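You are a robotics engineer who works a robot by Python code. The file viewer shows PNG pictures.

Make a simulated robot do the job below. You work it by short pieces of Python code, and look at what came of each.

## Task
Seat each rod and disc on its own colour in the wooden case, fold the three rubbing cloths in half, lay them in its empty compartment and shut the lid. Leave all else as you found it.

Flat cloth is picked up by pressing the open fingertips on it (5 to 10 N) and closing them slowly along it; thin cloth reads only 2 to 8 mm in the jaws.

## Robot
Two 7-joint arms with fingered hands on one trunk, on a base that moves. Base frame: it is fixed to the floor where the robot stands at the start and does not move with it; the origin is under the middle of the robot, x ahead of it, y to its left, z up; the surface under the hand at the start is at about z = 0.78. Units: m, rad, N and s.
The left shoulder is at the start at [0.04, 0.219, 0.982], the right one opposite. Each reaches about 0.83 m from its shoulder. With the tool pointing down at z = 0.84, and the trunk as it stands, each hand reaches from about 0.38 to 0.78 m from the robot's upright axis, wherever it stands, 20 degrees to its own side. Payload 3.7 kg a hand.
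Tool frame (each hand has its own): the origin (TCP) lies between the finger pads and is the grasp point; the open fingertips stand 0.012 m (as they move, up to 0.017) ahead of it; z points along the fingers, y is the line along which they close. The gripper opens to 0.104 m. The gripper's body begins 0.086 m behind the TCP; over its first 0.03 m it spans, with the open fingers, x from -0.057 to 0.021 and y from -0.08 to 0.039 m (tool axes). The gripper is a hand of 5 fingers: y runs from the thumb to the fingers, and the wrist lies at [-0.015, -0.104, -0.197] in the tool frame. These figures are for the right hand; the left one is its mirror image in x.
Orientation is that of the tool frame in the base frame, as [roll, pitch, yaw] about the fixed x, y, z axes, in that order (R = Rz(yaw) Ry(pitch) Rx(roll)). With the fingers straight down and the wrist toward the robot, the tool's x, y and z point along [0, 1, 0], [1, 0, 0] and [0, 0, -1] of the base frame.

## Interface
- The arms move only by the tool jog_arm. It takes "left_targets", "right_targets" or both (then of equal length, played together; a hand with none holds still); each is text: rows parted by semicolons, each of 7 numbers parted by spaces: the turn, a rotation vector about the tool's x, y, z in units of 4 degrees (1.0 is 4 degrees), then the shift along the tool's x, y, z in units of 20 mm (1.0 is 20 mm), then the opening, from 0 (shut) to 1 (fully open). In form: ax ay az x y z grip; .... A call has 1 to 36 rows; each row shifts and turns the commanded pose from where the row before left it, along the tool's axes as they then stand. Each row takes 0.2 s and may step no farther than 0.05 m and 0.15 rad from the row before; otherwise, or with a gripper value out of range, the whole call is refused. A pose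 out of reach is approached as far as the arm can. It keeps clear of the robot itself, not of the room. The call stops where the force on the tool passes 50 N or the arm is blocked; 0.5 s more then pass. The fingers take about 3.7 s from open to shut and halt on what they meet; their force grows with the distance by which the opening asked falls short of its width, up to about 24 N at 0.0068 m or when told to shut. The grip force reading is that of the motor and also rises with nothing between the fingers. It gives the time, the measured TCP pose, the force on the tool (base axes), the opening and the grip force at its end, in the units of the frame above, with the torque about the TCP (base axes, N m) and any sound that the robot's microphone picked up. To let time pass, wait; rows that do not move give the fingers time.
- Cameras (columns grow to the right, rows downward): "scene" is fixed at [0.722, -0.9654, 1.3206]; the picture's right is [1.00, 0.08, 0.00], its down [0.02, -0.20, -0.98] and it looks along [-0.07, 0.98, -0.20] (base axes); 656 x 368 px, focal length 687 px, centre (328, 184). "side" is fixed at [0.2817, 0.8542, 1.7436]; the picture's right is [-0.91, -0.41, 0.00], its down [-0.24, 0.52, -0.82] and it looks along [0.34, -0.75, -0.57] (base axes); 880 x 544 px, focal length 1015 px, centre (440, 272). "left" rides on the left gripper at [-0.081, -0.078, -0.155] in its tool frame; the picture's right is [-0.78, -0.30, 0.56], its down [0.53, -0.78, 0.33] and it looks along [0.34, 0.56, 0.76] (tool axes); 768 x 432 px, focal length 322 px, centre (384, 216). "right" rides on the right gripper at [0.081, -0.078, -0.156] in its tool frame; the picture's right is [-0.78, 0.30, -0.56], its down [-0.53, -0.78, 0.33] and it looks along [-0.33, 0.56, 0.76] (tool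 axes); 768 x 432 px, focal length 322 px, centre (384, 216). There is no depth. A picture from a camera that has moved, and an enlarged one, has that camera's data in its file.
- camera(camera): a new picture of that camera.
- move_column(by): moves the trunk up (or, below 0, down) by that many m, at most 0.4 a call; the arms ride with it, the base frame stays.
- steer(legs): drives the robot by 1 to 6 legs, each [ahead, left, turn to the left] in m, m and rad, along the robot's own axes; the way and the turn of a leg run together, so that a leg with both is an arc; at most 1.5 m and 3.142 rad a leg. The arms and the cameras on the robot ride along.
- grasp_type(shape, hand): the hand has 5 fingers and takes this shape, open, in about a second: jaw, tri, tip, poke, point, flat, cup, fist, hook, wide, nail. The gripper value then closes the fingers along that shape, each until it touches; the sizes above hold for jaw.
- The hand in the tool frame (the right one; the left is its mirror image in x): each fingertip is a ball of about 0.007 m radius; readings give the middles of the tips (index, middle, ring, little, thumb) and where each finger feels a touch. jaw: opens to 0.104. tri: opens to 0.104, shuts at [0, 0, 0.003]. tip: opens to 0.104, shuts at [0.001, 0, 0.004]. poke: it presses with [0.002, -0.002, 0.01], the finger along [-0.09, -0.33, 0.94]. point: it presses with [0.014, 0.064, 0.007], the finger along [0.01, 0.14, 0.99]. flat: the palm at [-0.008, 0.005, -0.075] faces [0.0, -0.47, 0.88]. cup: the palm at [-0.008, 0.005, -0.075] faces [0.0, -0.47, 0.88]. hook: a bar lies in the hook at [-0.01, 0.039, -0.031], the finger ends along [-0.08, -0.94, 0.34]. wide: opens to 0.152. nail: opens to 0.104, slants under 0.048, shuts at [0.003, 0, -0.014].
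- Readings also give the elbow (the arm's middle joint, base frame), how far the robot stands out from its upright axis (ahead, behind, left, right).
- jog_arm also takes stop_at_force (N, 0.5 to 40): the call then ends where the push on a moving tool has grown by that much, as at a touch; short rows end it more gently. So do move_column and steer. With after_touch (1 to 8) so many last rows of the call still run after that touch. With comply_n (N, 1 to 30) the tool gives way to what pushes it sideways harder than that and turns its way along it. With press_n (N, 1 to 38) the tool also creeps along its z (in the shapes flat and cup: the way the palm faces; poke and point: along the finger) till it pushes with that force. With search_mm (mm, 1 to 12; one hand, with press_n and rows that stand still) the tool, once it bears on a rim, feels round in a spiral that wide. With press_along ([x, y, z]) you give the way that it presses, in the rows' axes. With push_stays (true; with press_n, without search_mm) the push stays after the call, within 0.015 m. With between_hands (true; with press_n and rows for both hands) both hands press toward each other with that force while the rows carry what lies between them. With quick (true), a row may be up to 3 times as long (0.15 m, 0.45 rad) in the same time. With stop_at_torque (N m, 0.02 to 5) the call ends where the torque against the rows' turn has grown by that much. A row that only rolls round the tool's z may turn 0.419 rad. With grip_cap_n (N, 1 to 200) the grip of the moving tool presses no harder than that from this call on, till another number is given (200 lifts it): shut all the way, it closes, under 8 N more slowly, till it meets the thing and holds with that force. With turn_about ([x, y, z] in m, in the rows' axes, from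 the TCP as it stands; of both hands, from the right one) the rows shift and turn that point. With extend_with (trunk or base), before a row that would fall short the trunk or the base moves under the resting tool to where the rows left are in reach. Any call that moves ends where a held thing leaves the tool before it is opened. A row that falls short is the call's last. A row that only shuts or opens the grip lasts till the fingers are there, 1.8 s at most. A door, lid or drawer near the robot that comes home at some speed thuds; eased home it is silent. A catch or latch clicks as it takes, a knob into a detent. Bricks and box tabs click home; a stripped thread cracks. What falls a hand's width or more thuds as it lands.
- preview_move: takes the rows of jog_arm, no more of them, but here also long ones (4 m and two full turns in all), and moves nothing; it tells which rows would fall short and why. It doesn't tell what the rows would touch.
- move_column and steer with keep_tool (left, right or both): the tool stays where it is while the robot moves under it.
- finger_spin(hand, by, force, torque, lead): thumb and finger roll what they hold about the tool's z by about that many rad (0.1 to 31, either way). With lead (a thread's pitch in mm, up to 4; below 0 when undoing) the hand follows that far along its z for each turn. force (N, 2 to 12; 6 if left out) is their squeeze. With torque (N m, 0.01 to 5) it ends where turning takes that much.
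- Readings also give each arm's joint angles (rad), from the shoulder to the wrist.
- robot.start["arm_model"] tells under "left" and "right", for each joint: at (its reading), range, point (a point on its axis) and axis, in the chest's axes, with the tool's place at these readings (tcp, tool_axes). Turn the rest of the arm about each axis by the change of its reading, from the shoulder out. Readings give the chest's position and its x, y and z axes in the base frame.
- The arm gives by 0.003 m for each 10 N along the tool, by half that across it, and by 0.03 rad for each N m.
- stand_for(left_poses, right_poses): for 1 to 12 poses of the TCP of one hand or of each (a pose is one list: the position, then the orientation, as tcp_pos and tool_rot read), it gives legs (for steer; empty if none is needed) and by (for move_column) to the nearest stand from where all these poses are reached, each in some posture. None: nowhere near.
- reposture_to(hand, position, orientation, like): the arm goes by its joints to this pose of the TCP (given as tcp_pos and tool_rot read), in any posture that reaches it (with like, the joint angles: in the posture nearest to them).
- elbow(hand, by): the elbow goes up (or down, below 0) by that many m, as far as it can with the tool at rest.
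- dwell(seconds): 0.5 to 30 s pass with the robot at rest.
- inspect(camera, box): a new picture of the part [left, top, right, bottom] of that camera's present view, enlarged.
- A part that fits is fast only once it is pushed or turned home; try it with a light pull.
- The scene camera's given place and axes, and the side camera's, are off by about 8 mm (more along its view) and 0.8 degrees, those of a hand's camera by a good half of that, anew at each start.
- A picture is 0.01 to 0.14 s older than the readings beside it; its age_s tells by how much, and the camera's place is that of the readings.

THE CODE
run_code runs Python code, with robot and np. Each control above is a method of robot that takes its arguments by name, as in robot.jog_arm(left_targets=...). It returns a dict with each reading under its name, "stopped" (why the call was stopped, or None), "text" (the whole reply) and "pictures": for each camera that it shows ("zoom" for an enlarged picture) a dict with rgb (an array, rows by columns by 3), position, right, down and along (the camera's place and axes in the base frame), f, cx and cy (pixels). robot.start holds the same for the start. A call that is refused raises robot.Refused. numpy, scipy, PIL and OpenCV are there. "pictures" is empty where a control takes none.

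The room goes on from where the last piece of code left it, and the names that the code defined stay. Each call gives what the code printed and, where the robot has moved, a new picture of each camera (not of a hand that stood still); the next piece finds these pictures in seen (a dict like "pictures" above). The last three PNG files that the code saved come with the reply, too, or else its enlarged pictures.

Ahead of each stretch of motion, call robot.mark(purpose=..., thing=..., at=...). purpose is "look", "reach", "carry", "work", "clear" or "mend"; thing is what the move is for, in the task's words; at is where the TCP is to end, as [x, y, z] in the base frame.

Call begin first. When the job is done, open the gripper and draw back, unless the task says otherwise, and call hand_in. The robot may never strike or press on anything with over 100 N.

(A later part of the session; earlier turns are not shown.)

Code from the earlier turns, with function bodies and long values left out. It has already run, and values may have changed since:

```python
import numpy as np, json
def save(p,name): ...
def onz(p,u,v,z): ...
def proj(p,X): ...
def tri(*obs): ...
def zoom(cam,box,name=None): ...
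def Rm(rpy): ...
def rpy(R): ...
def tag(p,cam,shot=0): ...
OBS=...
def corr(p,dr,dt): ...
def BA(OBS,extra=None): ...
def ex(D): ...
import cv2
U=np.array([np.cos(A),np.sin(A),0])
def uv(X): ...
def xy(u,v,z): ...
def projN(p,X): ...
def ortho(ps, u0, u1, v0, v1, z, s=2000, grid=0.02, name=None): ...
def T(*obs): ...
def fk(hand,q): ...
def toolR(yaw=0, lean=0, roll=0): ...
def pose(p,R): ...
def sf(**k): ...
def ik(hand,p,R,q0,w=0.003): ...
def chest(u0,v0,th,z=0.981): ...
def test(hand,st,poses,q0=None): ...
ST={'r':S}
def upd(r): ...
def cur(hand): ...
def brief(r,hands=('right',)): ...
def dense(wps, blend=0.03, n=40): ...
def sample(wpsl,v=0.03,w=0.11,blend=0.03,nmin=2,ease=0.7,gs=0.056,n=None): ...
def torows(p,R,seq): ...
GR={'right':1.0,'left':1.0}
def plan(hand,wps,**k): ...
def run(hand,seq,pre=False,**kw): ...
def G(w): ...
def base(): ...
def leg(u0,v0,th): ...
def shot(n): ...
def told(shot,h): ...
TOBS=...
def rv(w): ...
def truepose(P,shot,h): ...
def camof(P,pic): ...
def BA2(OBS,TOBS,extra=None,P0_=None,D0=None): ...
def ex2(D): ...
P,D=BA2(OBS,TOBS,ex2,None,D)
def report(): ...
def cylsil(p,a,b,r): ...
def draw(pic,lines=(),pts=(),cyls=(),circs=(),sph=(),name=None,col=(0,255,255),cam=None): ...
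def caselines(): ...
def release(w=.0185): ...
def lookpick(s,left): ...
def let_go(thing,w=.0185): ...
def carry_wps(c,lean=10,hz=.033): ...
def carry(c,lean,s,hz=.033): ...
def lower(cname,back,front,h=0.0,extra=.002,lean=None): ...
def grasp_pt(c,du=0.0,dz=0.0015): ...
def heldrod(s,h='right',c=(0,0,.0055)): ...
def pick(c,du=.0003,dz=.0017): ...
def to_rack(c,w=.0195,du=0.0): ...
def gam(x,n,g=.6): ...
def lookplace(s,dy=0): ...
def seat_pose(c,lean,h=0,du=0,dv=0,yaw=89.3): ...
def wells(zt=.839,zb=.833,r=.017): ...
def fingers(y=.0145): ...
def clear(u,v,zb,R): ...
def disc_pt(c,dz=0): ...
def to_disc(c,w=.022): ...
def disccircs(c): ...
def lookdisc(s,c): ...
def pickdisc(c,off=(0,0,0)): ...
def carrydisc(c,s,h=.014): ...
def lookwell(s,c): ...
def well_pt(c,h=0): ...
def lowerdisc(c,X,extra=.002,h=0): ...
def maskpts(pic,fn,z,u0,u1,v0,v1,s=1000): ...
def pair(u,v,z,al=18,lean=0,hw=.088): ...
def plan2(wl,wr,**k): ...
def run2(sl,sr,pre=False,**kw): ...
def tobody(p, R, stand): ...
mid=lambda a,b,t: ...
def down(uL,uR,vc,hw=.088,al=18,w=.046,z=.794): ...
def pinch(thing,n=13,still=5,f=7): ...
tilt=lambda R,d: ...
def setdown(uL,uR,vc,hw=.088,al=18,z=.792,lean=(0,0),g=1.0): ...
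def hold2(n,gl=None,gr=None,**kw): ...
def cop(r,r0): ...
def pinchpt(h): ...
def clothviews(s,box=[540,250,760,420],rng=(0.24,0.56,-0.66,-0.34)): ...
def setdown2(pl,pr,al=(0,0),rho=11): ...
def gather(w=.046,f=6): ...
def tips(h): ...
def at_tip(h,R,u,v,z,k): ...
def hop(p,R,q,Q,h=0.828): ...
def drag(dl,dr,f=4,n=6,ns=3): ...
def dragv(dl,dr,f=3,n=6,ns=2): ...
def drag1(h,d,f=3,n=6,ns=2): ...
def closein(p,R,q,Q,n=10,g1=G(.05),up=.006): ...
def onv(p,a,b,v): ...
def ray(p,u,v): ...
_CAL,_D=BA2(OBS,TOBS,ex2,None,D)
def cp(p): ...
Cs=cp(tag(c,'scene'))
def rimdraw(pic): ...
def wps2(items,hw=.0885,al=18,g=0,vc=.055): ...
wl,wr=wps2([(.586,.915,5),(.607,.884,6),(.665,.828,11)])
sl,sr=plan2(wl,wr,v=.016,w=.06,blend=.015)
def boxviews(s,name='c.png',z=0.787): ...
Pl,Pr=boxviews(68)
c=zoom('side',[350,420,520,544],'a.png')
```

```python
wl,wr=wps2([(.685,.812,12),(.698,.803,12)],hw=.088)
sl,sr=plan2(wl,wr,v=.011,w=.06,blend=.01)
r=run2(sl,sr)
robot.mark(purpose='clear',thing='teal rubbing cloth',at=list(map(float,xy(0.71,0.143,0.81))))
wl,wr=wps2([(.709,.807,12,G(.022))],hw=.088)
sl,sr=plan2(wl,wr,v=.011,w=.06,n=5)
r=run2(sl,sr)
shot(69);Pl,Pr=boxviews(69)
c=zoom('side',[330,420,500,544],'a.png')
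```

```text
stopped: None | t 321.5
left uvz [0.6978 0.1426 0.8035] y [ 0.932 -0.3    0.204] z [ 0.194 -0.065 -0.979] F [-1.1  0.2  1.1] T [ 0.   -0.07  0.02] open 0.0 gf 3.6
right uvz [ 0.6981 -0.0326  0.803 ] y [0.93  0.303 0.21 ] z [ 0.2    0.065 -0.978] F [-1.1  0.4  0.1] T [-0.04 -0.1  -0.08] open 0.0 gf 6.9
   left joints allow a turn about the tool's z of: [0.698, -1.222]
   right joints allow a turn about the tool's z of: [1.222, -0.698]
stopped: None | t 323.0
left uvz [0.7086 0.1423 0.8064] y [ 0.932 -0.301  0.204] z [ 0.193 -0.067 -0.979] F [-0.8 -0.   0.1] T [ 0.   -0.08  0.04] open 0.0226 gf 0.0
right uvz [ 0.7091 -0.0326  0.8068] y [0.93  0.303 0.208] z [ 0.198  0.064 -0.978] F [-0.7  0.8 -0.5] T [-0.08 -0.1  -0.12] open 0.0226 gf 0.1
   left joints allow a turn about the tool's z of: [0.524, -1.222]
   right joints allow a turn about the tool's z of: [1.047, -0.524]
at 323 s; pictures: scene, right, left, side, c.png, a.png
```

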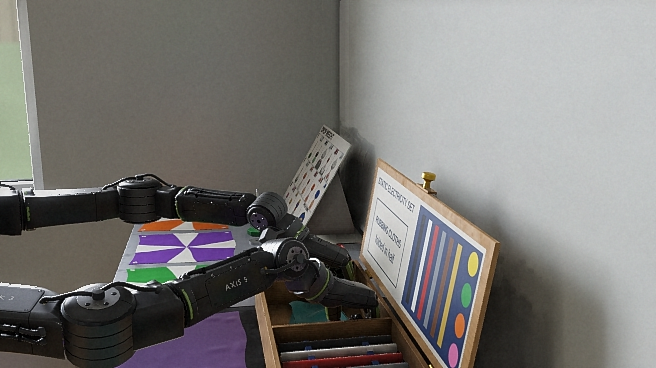

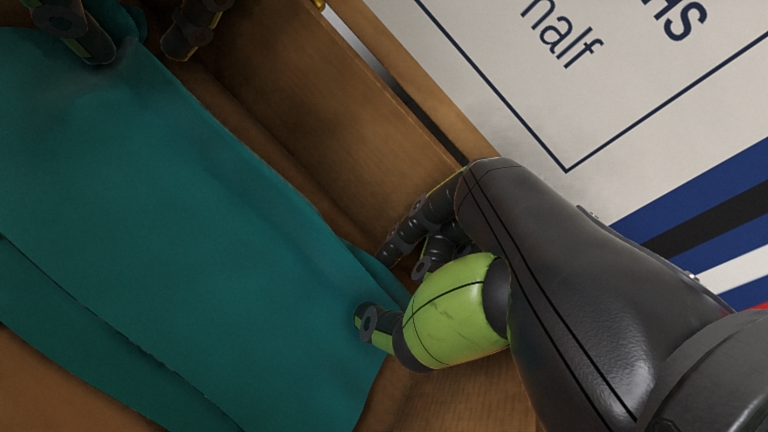

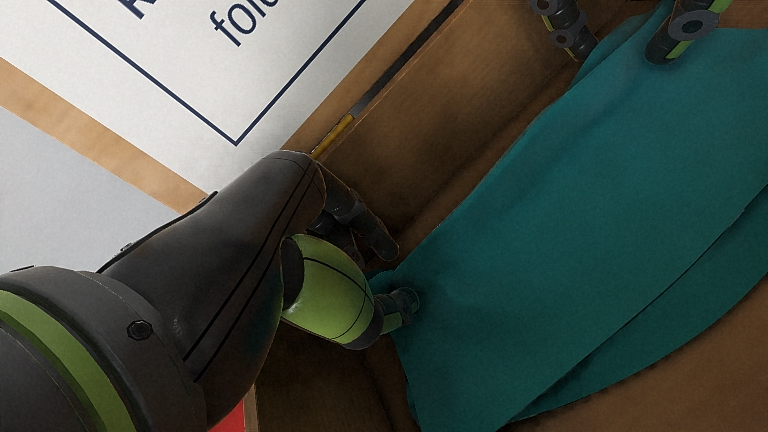

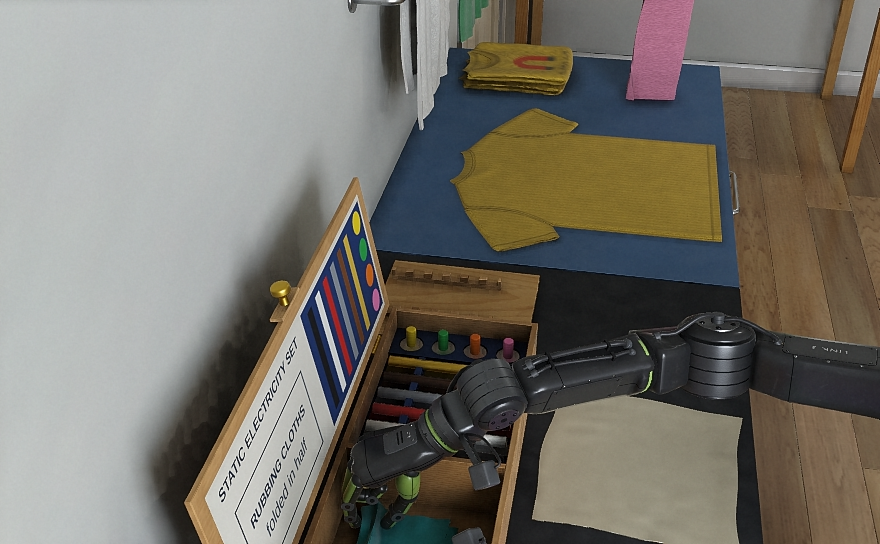

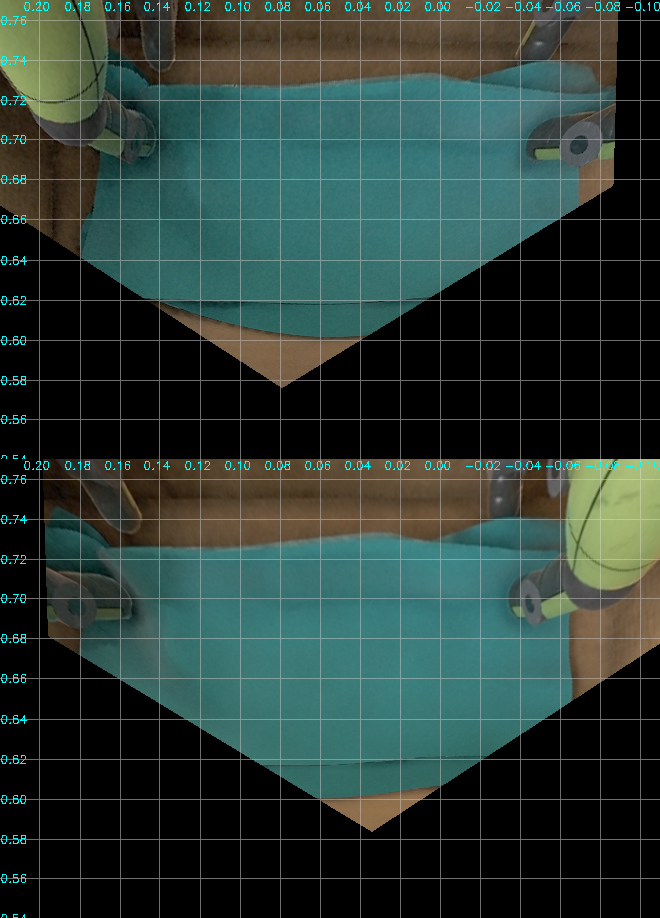

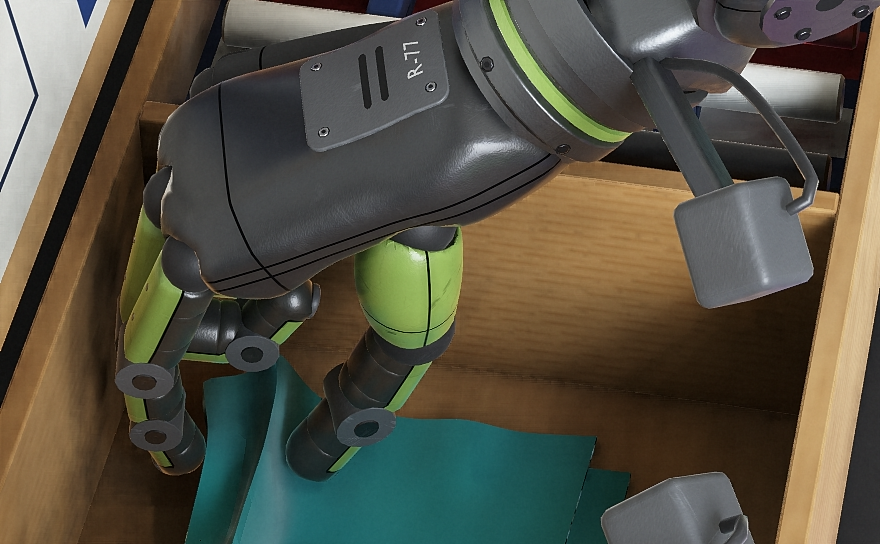

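```python
b,th=base()
for st in [(b[0],b[1],th),(-0.045,b[1],0)]:
    print(st)
    for h,vv_,ro in (('left',.155,-11),('right',-.022,11)):
        Q=toolR(0,-3.5,ro)
        PS=[('hover',at_tip(h,Q,.434,vv_,.84,0),Q),('down',at_tip(h,Q,.434,vv_,.7855,0),Q),('drag',at_tip(h,Q,.396,vv_,.7855,0),Q),('pinch',xy(.375,vv_,.791),toolR(0,1,ro))]
        test(h,st,PS,ST['r'][h+'_joint angles'])
(pl,Rl),(pr,Rr)=cur('left'),cur('right')
Ql,Qr=toolR(0,-3.5,-11),toolR(0,-3.5,11)
wl,wr=wps2([(.706,.85,12,G(.022)),(.66,.925,8,G(.03)),(.52,.93,2,G(.06))],hw=.088)
wl+=[(at_tip('left',Ql,.434,.155,.85,0),Ql,1),(at_tip('left',Ql,.434,.155,.786,0),Ql,1),(at_tip('left',Ql,.396,.155,.786,0),Ql,1)]
wr+=[(at_tip('right',Qr,.434,-.022,.85,0),Qr,1),(at_tip('right',Qr,.434,-.022,.786,0),Qr,1),(at_tip('right',Qr,.396,-.022,.786,0),Qr,1)]
sl,sr=plan2(wl,wr,v=.03,w=.08,blend=.02)
run2(sl,sr,pre=True)
```

```text
(np.float64(-0.022978027121854365), np.float64(0.0449358461541265), np.float64(-0.32090025539949063))
  hover err 0.0mm 0.0deg [ 1.73  0.89 -1.5   2.33  1.21 -1.42  1.55] reach 0.279 elb [0.23 0.5  1.02]
  down err 0.0mm 0.0deg [ 1.61  0.9  -1.58  2.35  1.02 -1.36  1.6 ] reach 0.272 elb [0.23 0.5  0.99]
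  drag err 0.0mm 0.0deg [ 1.61  0.91 -1.58  2.49  1.01 -1.42  1.7 ] reach 0.235 elb [0.23 0.5  0.99]
  pinch err 0.0mm 0.0deg [ 1.59  0.9  -1.6   2.41  0.9  -1.37  1.65] reach 0.256 elb [0.23 0.5  0.99]
  hover err 0.0mm 0.0deg [ 1.53  0.68 -1.28  2.27  1.13 -1.62  1.59] reach 0.293 elb [ 0.27 -0.36  0.98]
  down err 0.0mm 0.0deg [ 1.41  0.7  -1.38  2.3   0.96 -1.55  1.61] reach 0.287 elb [ 0.27 -0.36  0.95]
  drag err 0.0mm 0.0deg [ 1.41  0.69 -1.38  2.43  0.95 -1.62  1.72] reach 0.252 elb [ 0.27 -0.36  0.94]
  pinch err 0.0mm 0.0deg [ 1.4   0.7  -1.41  2.35  0.85 -1.56  1.66] reach 0.272 elb [ 0.27 -0.37  0.94]
(-0.045, np.float64(0.0449358461541265), 0)
  hover err 0.0mm 0.0deg [ 1.72  0.86 -1.5   2.25  1.21 -1.39  1.49] reach 0.301 elb [0.21 0.49 1.02]
  down err 0.0mm 0.0deg [ 1.6   0.87 -1.58  2.27  1.03 -1.32  1.54] reach 0.295 elb [0.21 0.49 0.99]
  drag err 0.0mm 0.0deg [ 1.61  0.9  -1.58  2.41  1.01 -1.38  1.64] reach 0.258 elb [0.21 0.5  0.99]
  pinch err 0.0mm 0.0deg [ 1.59  0.88 -1.6   2.33  0.91 -1.33  1.6 ] reach 0.279 elb [0.21 0.5  0.99]
  hover err 0.0mm 0.0deg [ 1.52  0.68 -1.28  2.2   1.11 -1.59  1.53] reach 0.312 elb [ 0.25 -0.36  0.97]
  down err 0.0mm 0.0deg [ 1.41  0.69 -1.37  2.23  0.96 -1.52  1.55] reach 0.306 elb [ 0.25 -0.36  0.94]
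  drag err 0.0mm 0.0deg [ 1.4   0.7  -1.37  2.36  0.95 -1.59  1.66] reach 0.271 elb [ 0.25 -0.36  0.94]
  pinch err 0.0mm 0.0deg [ 1.4   0.7  -1.39  2.28  0.85 -1.52  1.6 ] reach 0.292 elb [ 0.25 -0.36  0.94]
21 rows; every row is in reach
left fingertips at the last pose, as now bent (base frame): [[0.307, 0.237, 0.786], [0.284, 0.251, 0.835], [0.278, 0.267, 0.84], [0.274, 0.278, 0.845], [0.273, 0.229, 0.789]]
right fingertips at the last pose, as now bent (base frame): [[0.35, 0.065, 0.788], [0.337, 0.043, 0.838], [0.338, 0.024, 0.843], [0.339, 0.011, 0.847], [0.314, 0.055, 0.791]]
at 323 s; pictures: scene, side
```

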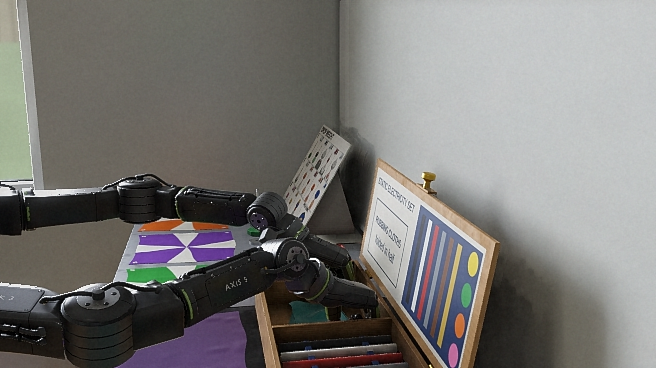

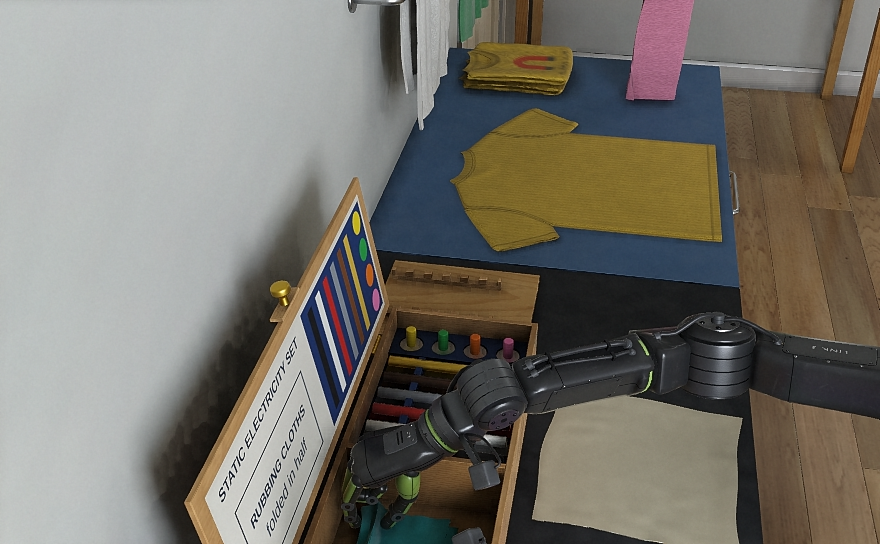

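```python
wl,wr=wps2([(.708,.85,12,G(.022)),(.665,.925,8,G(.03)),(.53,.93,2,G(.06))],hw=.088)
ql,qr=at_tip('left',Ql,.434,.155,.85,0),at_tip('right',Qr,.434,-.022,.85,0)
wl+=[(ql,Ql,1)];wr+=[(qr,Qr,1)]
robot.mark(purpose='reach',thing='purple rubbing cloth',at=list(map(float,ql)))
sl,sr=plan2(wl,wr,v=.028,w=.08,blend=.025)
r=run2(sl,sr)
shot(70)
def flatviews(s,rng,name='c.png'):
    Pl=tag(robot.camera(camera='left')['pictures']['left'],'left',s);Pr=tag(robot.camera(camera='right')['pictures']['right'],'right',s)
    x=np.hstack([ortho([cp(Pl)],*rng,0.7785,s=1600,grid=.02),ortho([cp(Pr)],*rng,0.7785,s=1600,grid=.02)]);gam(x,name,.7);return Pl,Pr
Pl,Pr=flatviews(70,(0.23,0.56,-0.10,0.23))
c=zoom('side',[300,420,540,544],'a.png');c2=zoom('scene',[70,240,410,368],'b.png')
```

```text
stopped: None | t 327.1
left uvz [0.3749 0.158  0.8546] y [ 0.999 -0.003 -0.053] z [-0.052 -0.187 -0.981] F [-0.5  0.3  0.2] T [-0.04 -0.07 -0.01] open 0.1015 gf 0.1
right uvz [ 0.376  -0.0221  0.8565] y [ 0.998 -0.    -0.057] z [-0.056  0.19  -0.98 ] F [-0.8  0.1 -0.2] T [-0.01 -0.1  -0.05] open 0.0987 gf 0.1
   left joints allow a turn about the tool's z of: [4.189, -2.269]
   right joints allow a turn about the tool's z of: [2.269, -4.189]
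at 327 s; pictures: scene, right, left, side, c.png, a.png, b.png
```

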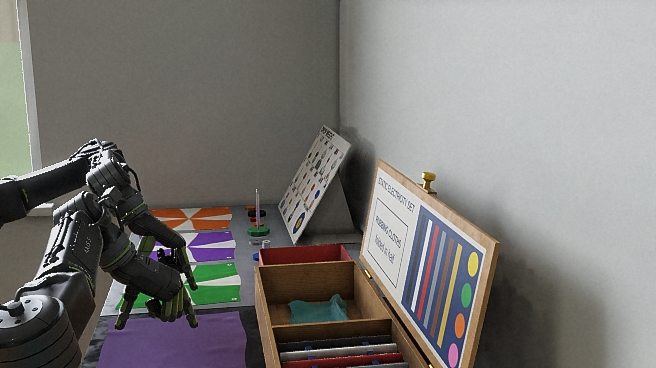

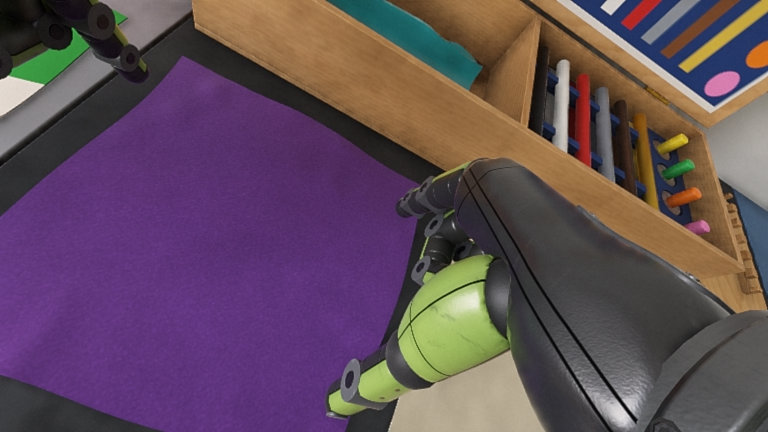

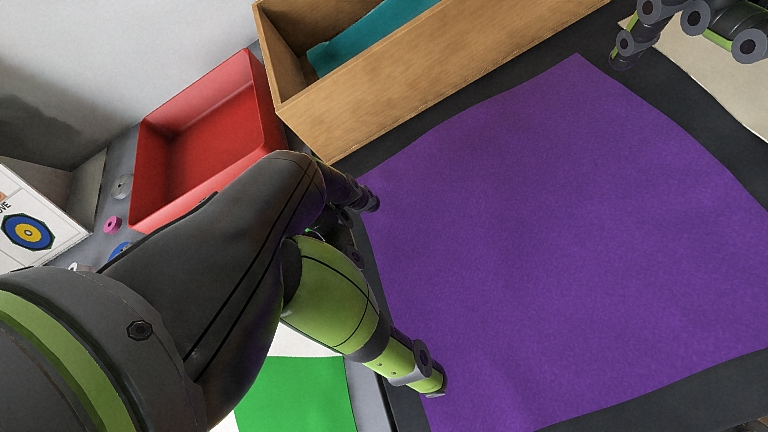

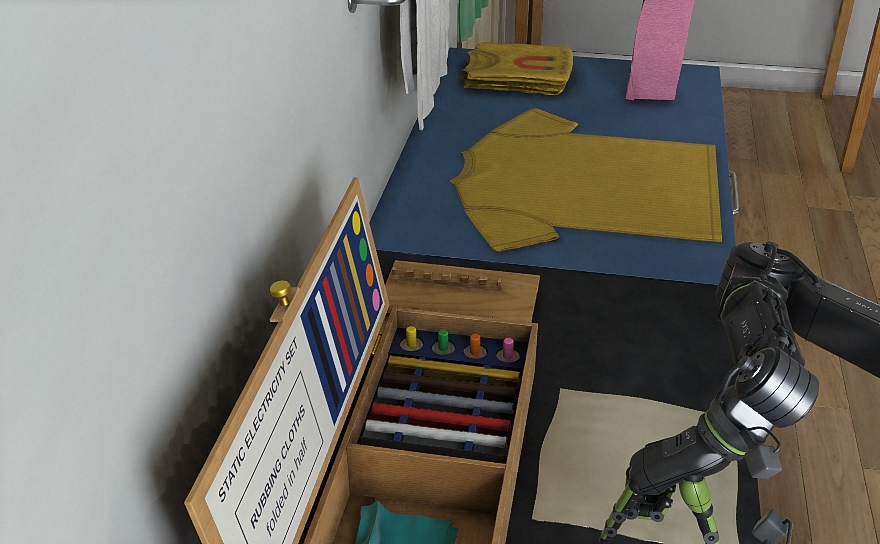

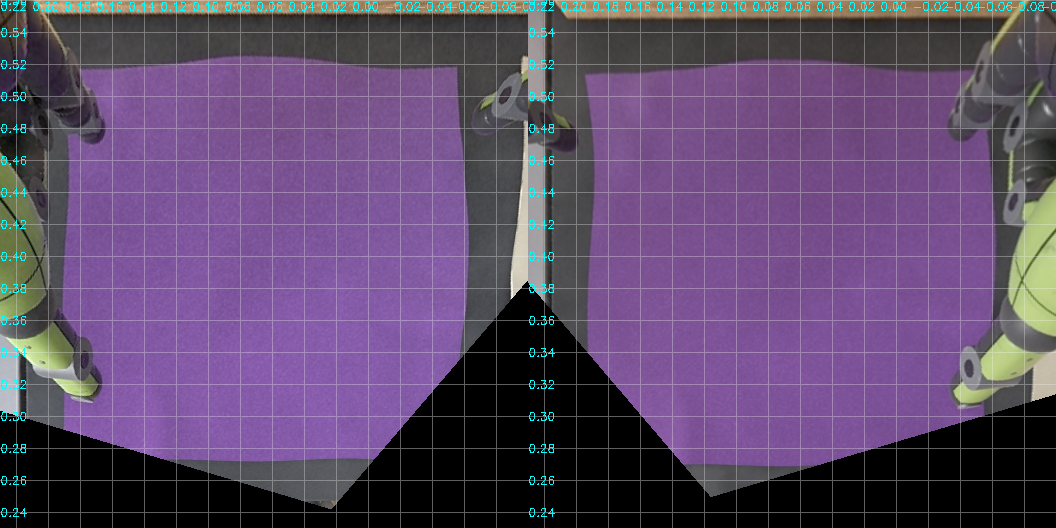

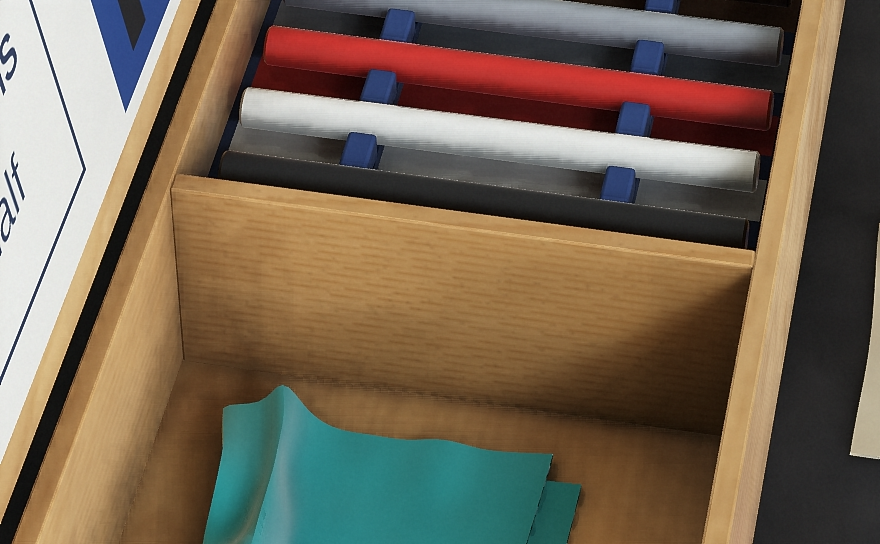

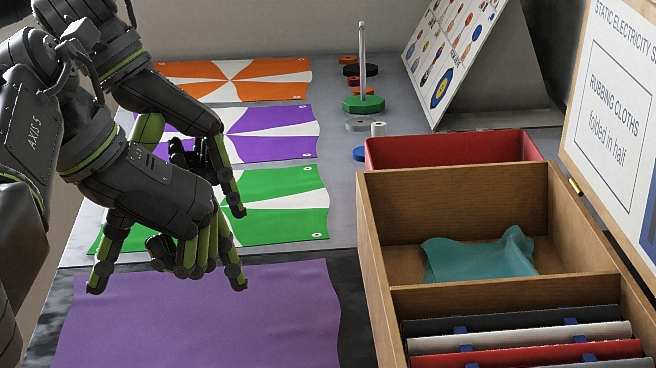

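```python
ql,qr=at_tip('left',Ql,.4355,.152,.7858,0),at_tip('right',Qr,.4355,-.024,.7858,0)
robot.mark(purpose='reach',thing='purple rubbing cloth',at=list(map(float,ql)))
sl,sr=plan2([(ql+[0,0,.015],Ql,1),(ql,Ql,1)],[(qr+[0,0,.015],Qr,1),(qr,Qr,1)],v=.014,blend=.008)
r=run2(sl,sr)
for h in('left','right'): print(h,[t.round(4) for t in tips(h)])
robot.mark(purpose='work',thing='purple rubbing cloth',at=list(map(float,ql-0.038*U)))
r=dragv((-.039,0),(-.039,0),f=3,ns=3)
shot(71);Pl,Pr=flatviews(71,(0.23,0.56,-0.10,0.23))
c2=zoom('scene',[70,270,290,368],'b.png')
```

```text
stopped: None | t 328.7
left uvz [0.3772 0.1523 0.7931] y [ 0.998 -0.006 -0.064] z [-0.064 -0.187 -0.98 ] F [-0.6  0.1  0.6] T [-0.01 -0.06  0.  ] open 0.1013 gf 0.0
right uvz [ 0.3761 -0.0245  0.7923] y [ 0.998  0.002 -0.069] z [-0.068  0.192 -0.979] F [-1.   0.   0.2] T [-0.   -0.13 -0.05] open 0.0986 gf 0.2
   left joints allow a turn about the tool's z of: [4.189, -1.571]
   right joints allow a turn about the tool's z of: [1.571, -4.189]
left [array([0.4333, 0.151 , 0.7872]), array([0.3176, 0.152 , 0.795 ])]
right [array([ 0.4338, -0.0238,  0.7862]), array([ 0.3172, -0.024 ,  0.794 ])]
stopped: None | t 331.0
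left uvz [0.3381 0.1517 0.7913] y [ 0.998 -0.006 -0.059] z [-0.059 -0.189 -0.98 ] F [-0.2  0.6  3.9] T [-0.05 -0.3  -0.01] open 0.097 gf 0.0
right uvz [ 0.3378 -0.0243  0.7911] y [ 0.998  0.    -0.059] z [-0.058  0.193 -0.979] F [1.2 0.1 2.4] T [-0.02 -0.33 -0.08] open 0.0979 gf 0.1
   left joints allow a turn about the tool's z of: [4.363, -1.396]
   right joints allow a turn about the tool's z of: [2.269, -4.538]
left [array([0.3969, 0.1516, 0.7856]), array([0.2785, 0.1514, 0.7929])]
right [array([ 0.3964, -0.0243,  0.7857]), array([ 0.2788, -0.0237,  0.7923])]
at 332 s; pictures: scene, right, left, side, c.png, b.png
```

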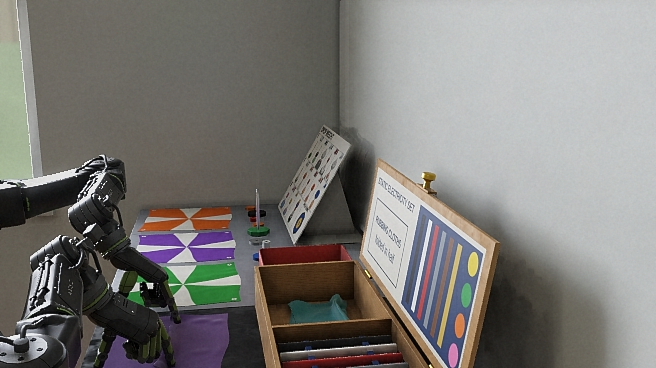

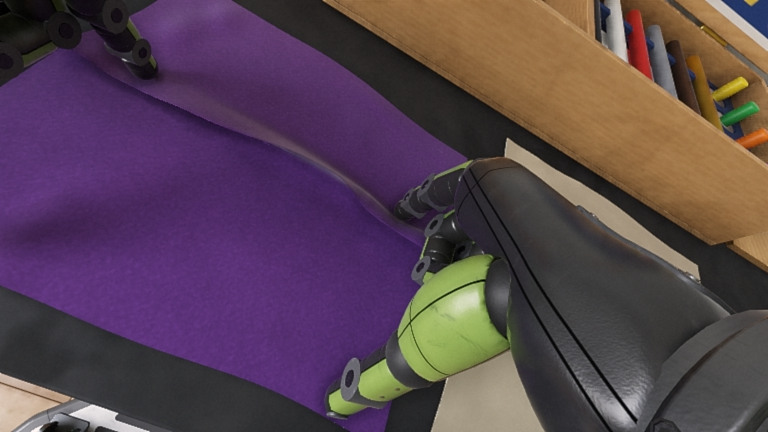

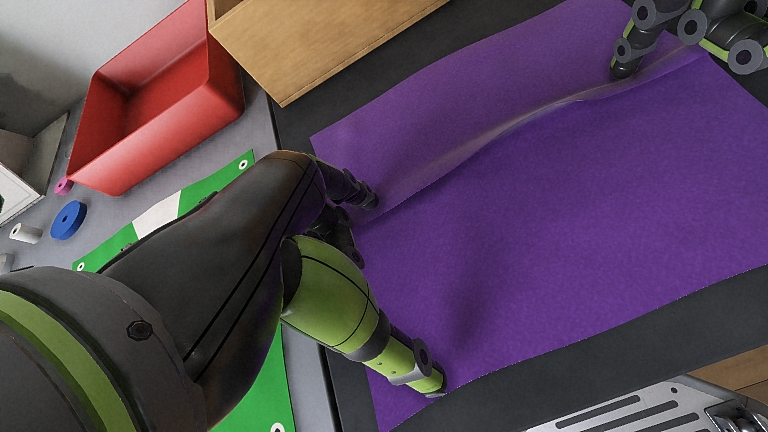

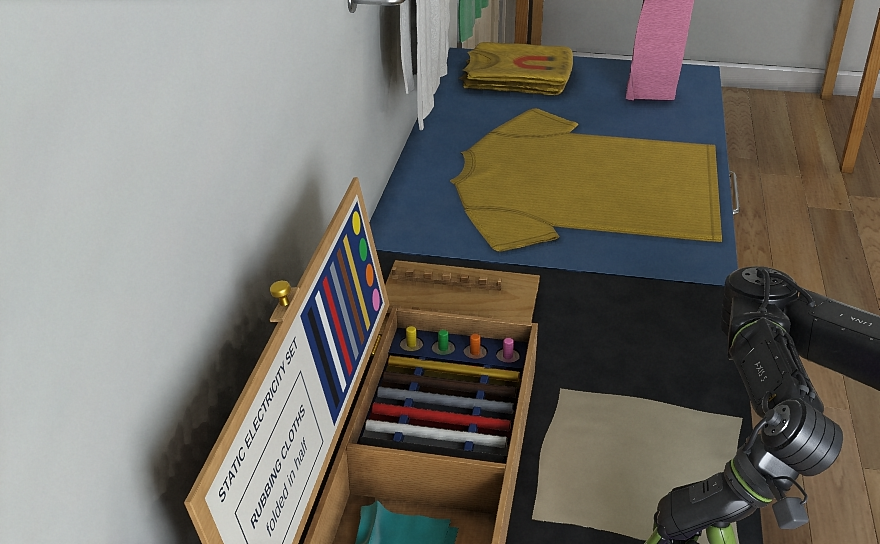

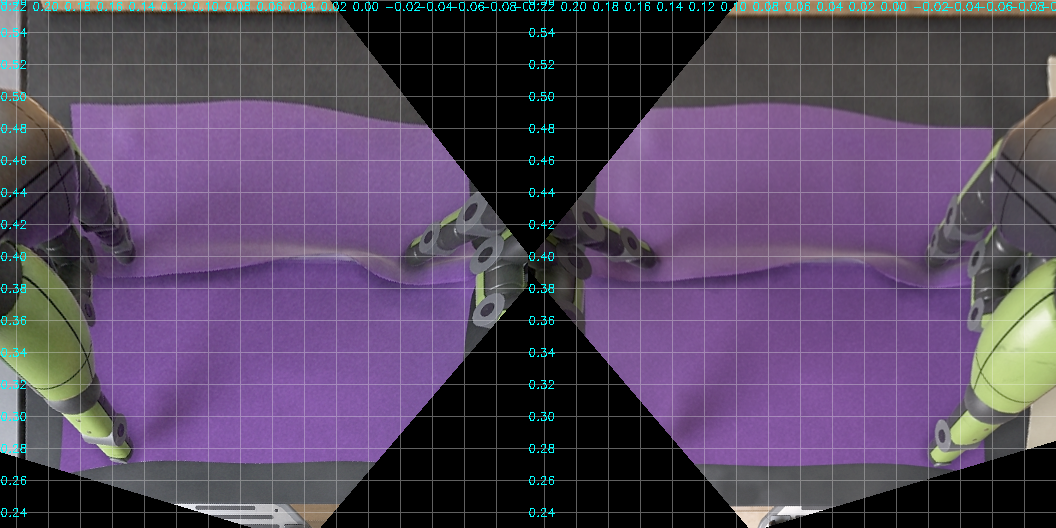

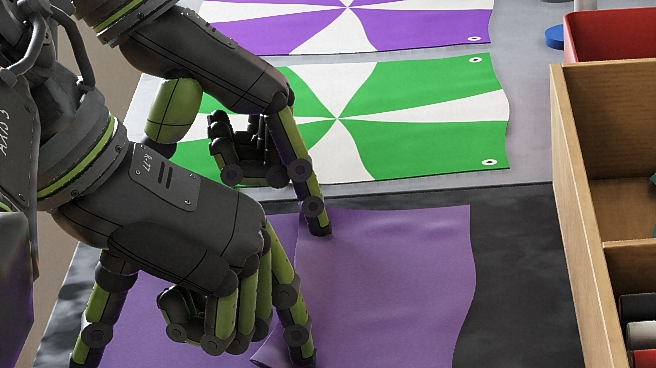

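```python
r=drag1('left',(-.015,0),f=3,n=3,ns=0)
shot(72);Pl,Pr=flatviews(72,(0.23,0.56,-0.10,0.23))
c2=zoom('scene',[110,295,230,368],'b.png')
```

```text
stopped: None | t 335.2
left uvz [0.3283 0.1513 0.7929] y [ 0.998 -0.003 -0.058] z [-0.057 -0.187 -0.981] F [1.8 0.4 3.1] T [-0.02 -0.22 -0.01] open 0.0966 gf 0.2
   left hand out of reach, approached as far as the arm can: row 3 (row 3: joint 4 at its end (1 is at the shoulder); short by 0.003 m and 0.0 rad)
   right_touch: [[-0.0014, 0.0526, 0.0114], -, -, -, -]
   left joints allow a turn about the tool's z of: [0.0, -2.094]
left [array([0.3781, 0.15  , 0.7849]), array([0.2696, 0.1514, 0.7941])]
at 336 s; pictures: scene, right, left, side, c.png, b.png
```

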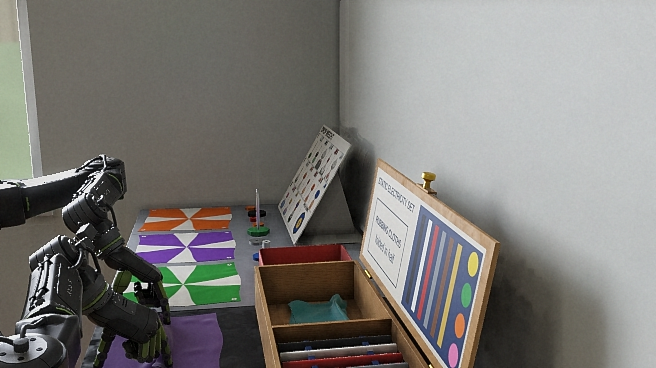

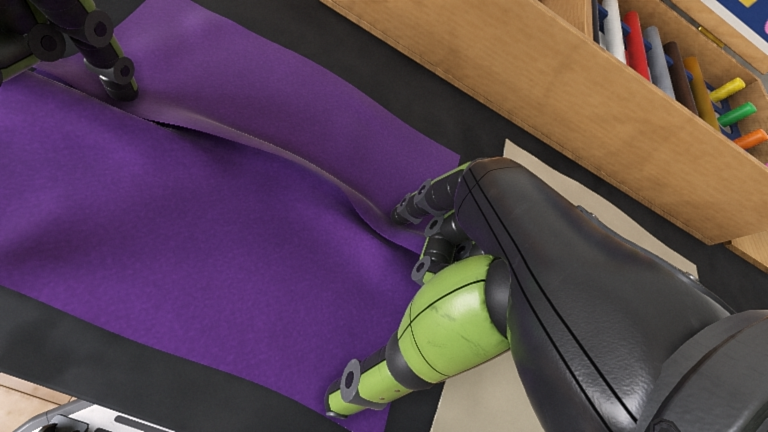

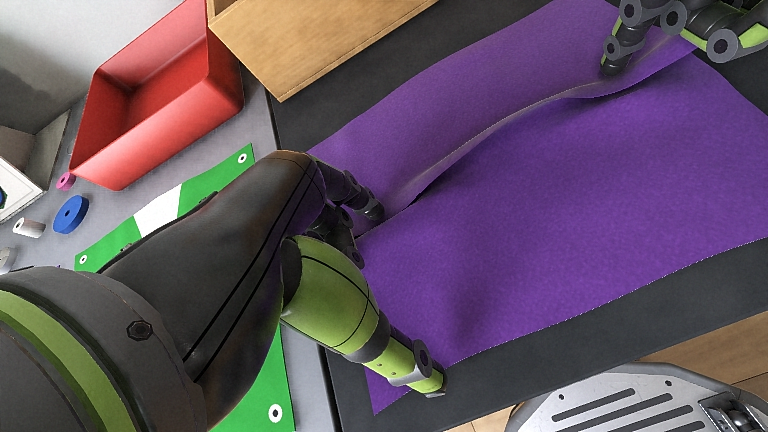

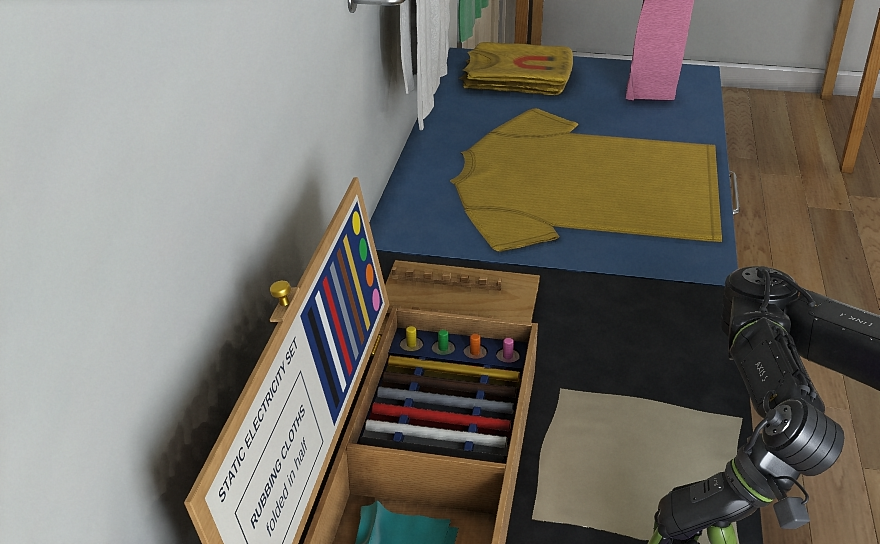

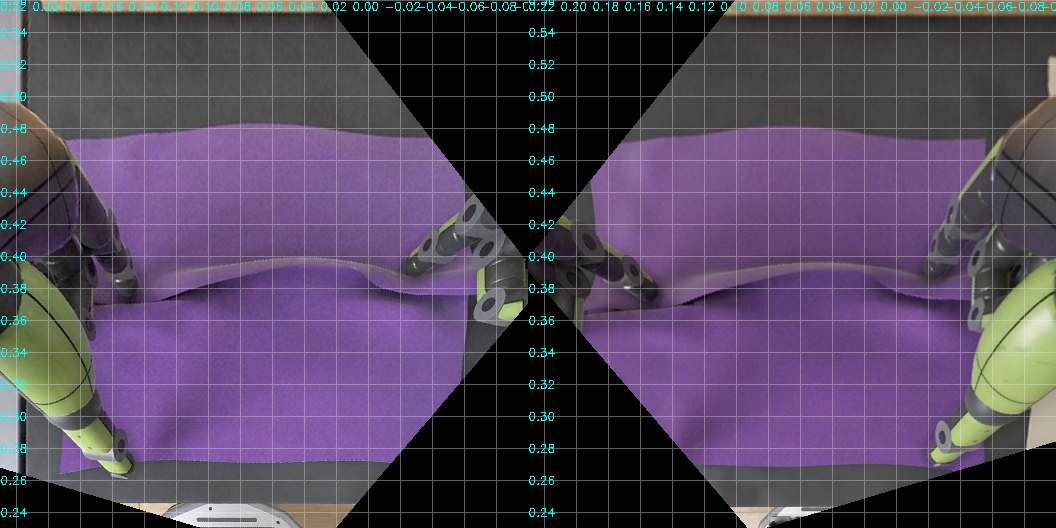

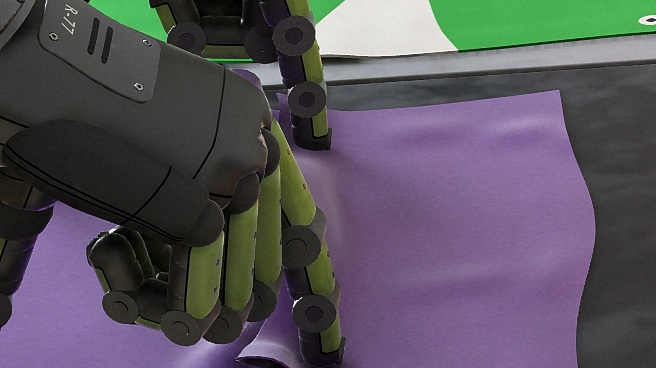

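```python
(pl,Rl),(pr,Rr)=cur('left'),cur('right')
Ql,Qr=toolR(0,1,-11),toolR(0,1,11)
ql,qr=xy(0.372,0.1515,0.799),xy(0.374,-0.024,0.799)
robot.mark(purpose='work',thing='purple rubbing cloth',at=list(map(float,ql)))
r=run2(closein(pl,Rl,ql,Ql),closein(pr,Rr,qr,Qr))
for h in('left','right'): print(h,[t.round(4) for t in tips(h)],ST['r'][h+'_fingertips'][0],ST['r'][h+'_fingertips'][4])
shot(73);Pl,Pr=flatviews(73,(0.23,0.56,-0.10,0.23))
c2=zoom('scene',[110,295,230,368],'b.png')
```

```text
stopped: None | t 338.9
left uvz [0.3695 0.1516 0.7977] y [1.    0.002 0.009] z [ 0.01  -0.193 -0.981] F [-0.5  0.   0.4] T [-0.   -0.05  0.  ] open 0.0535 gf 0.1
right uvz [ 0.3738 -0.0235  0.7959] y [ 1.    -0.002  0.004] z [ 0.004  0.187 -0.982] F [-0.6  0.1 -0.2] T [-0.02 -0.08 -0.05] open 0.051 gf 2.3
   left joints allow a turn about the tool's z of: [4.363, -1.396]
   right joints allow a turn about the tool's z of: [1.396, -4.363]
left [array([0.4016, 0.1499, 0.7942]), array([0.3343, 0.1507, 0.7948])] [-0.001, 0.032, 0.0041] [-0.0003, -0.0353, 0.0027]
right [array([ 0.4052, -0.0225,  0.793 ]), array([ 0.3411, -0.022 ,  0.7919])] [0.0005, 0.0314, 0.0032] [0.0007, -0.0327, 0.0041]
at 339 s; pictures: scene, right, left, side, c.png, b.png
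```

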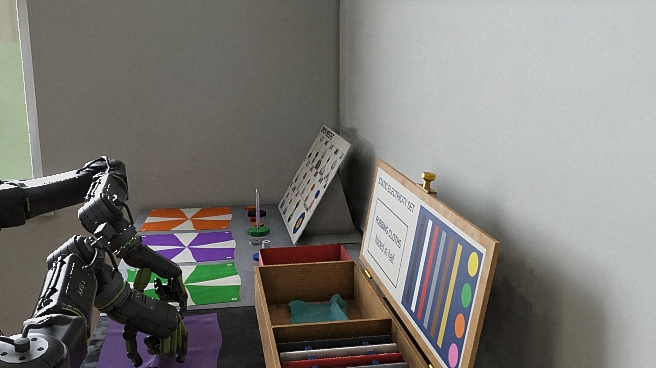

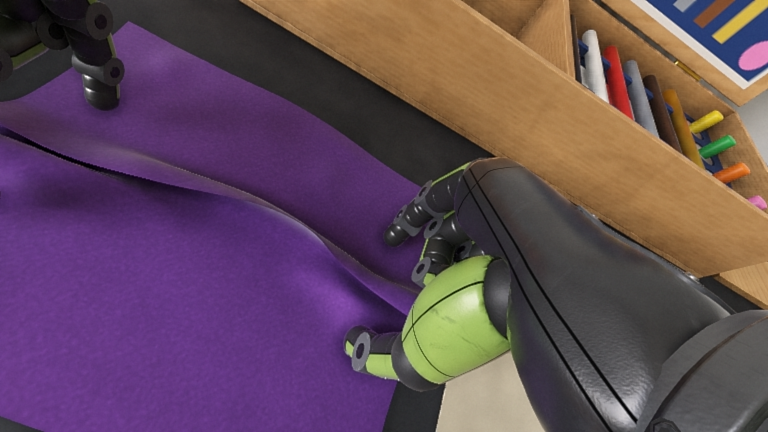

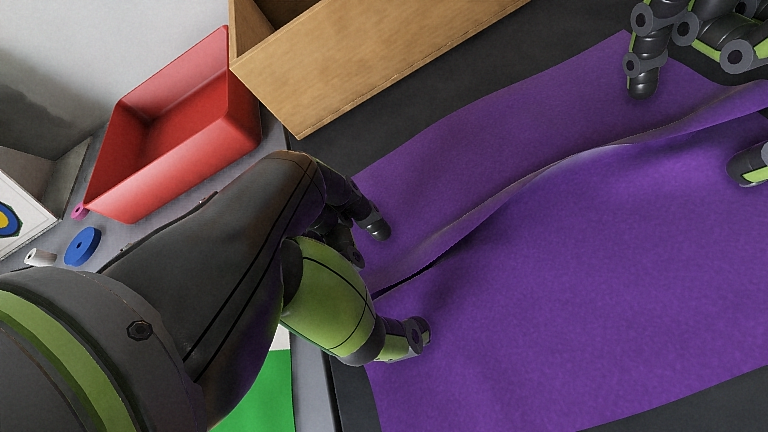

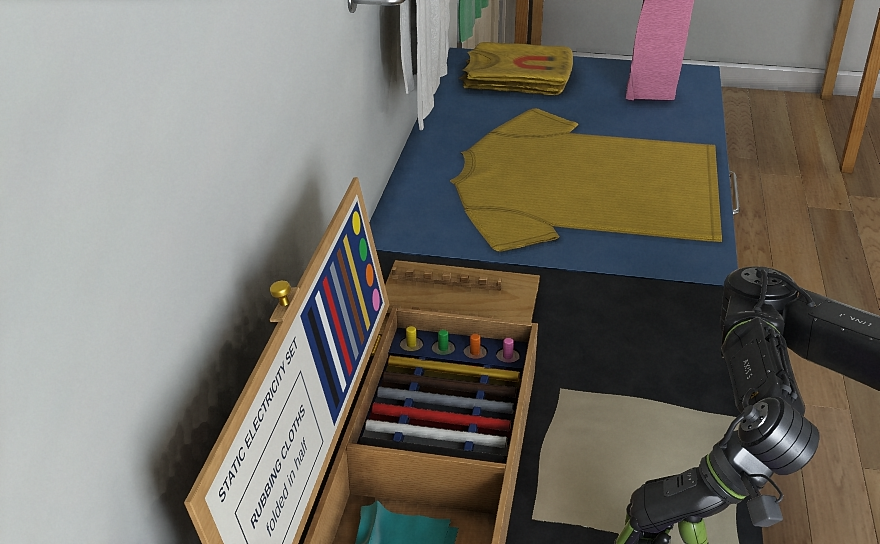

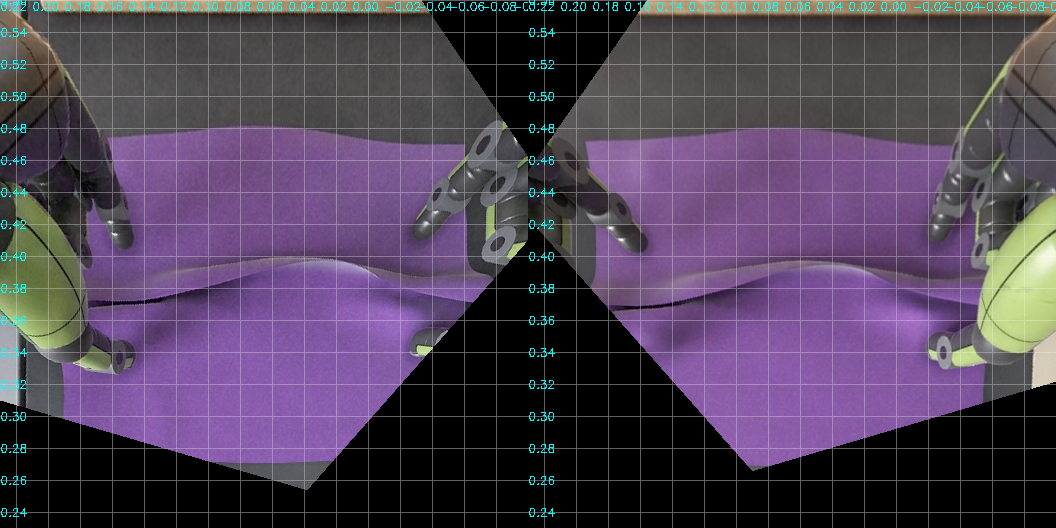

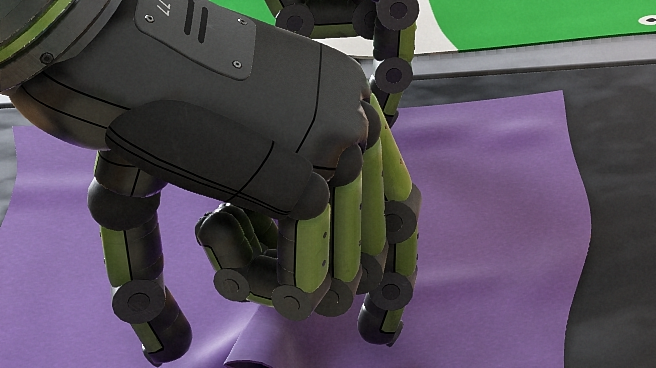

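```python
(pl,Rl),(pr,Rr)=cur('left'),cur('right')
Ql,Qr=toolR(0,1,-11),toolR(0,1,11)
ql,qr=xy(0.375,0.1515,0.7912),xy(0.375,-0.024,0.7912)
g=GR['left']
sl=[(pl+(ql-pl)*.6,Ql,g),(ql,Ql,g),(ql,Ql,0)]+[(ql,Ql,0)]*3
sr=[(pr+(qr-pr)*.6,Qr,g),(qr,Qr,g),(qr,Qr,0)]+[(qr,Qr,0)]*3
r=run2(sl,sr,grip_cap_n=7)
for h in('left','right'): print(h,[t.round(4) for t in tips(h)],ST['r'][h+'_fingertips'][0],ST['r'][h+'_fingertips'][4])
shot(74);Pl,Pr=flatviews(74,(0.23,0.56,-0.10,0.23))
c2=zoom('scene',[110,295,230,368],'b.png')
```

```text
stopped: None | t 343.2
left uvz [0.3741 0.1516 0.7917] y [1.    0.002 0.016] z [ 0.016 -0.194 -0.981] F [-1.9 -0.3  3.4] T [-0.01  0.02  0.  ] open 0.0 gf 7.1
right uvz [ 0.3747 -0.0246  0.7922] y [ 1.    -0.002  0.021] z [ 0.021  0.195 -0.981] F [-0.8  1.1  1.6] T [ 0.02 -0.06 -0.04] open 0.0 gf 7.0
   right_touch: [-, -, -, -, [-0.006, -0.0131, 0.0121]]
   left joints allow a turn about the tool's z of: [4.363, -1.396]
   right joints allow a turn about the tool's z of: [1.396, -4.363]
left [array([0.3751, 0.1487, 0.7894]), array([0.3623, 0.1515, 0.7887])] [-0.0024, 0.001, 0.0028] [0.0005, -0.0118, 0.0028]
right [array([ 0.3781, -0.0218,  0.7897]), array([ 0.3635, -0.0236,  0.7872])] [0.0023, 0.0034, 0.0031] [0.0001, -0.0113, 0.0049]
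at 343 s; pictures: scene, right, left, side, c.png, b.png
```

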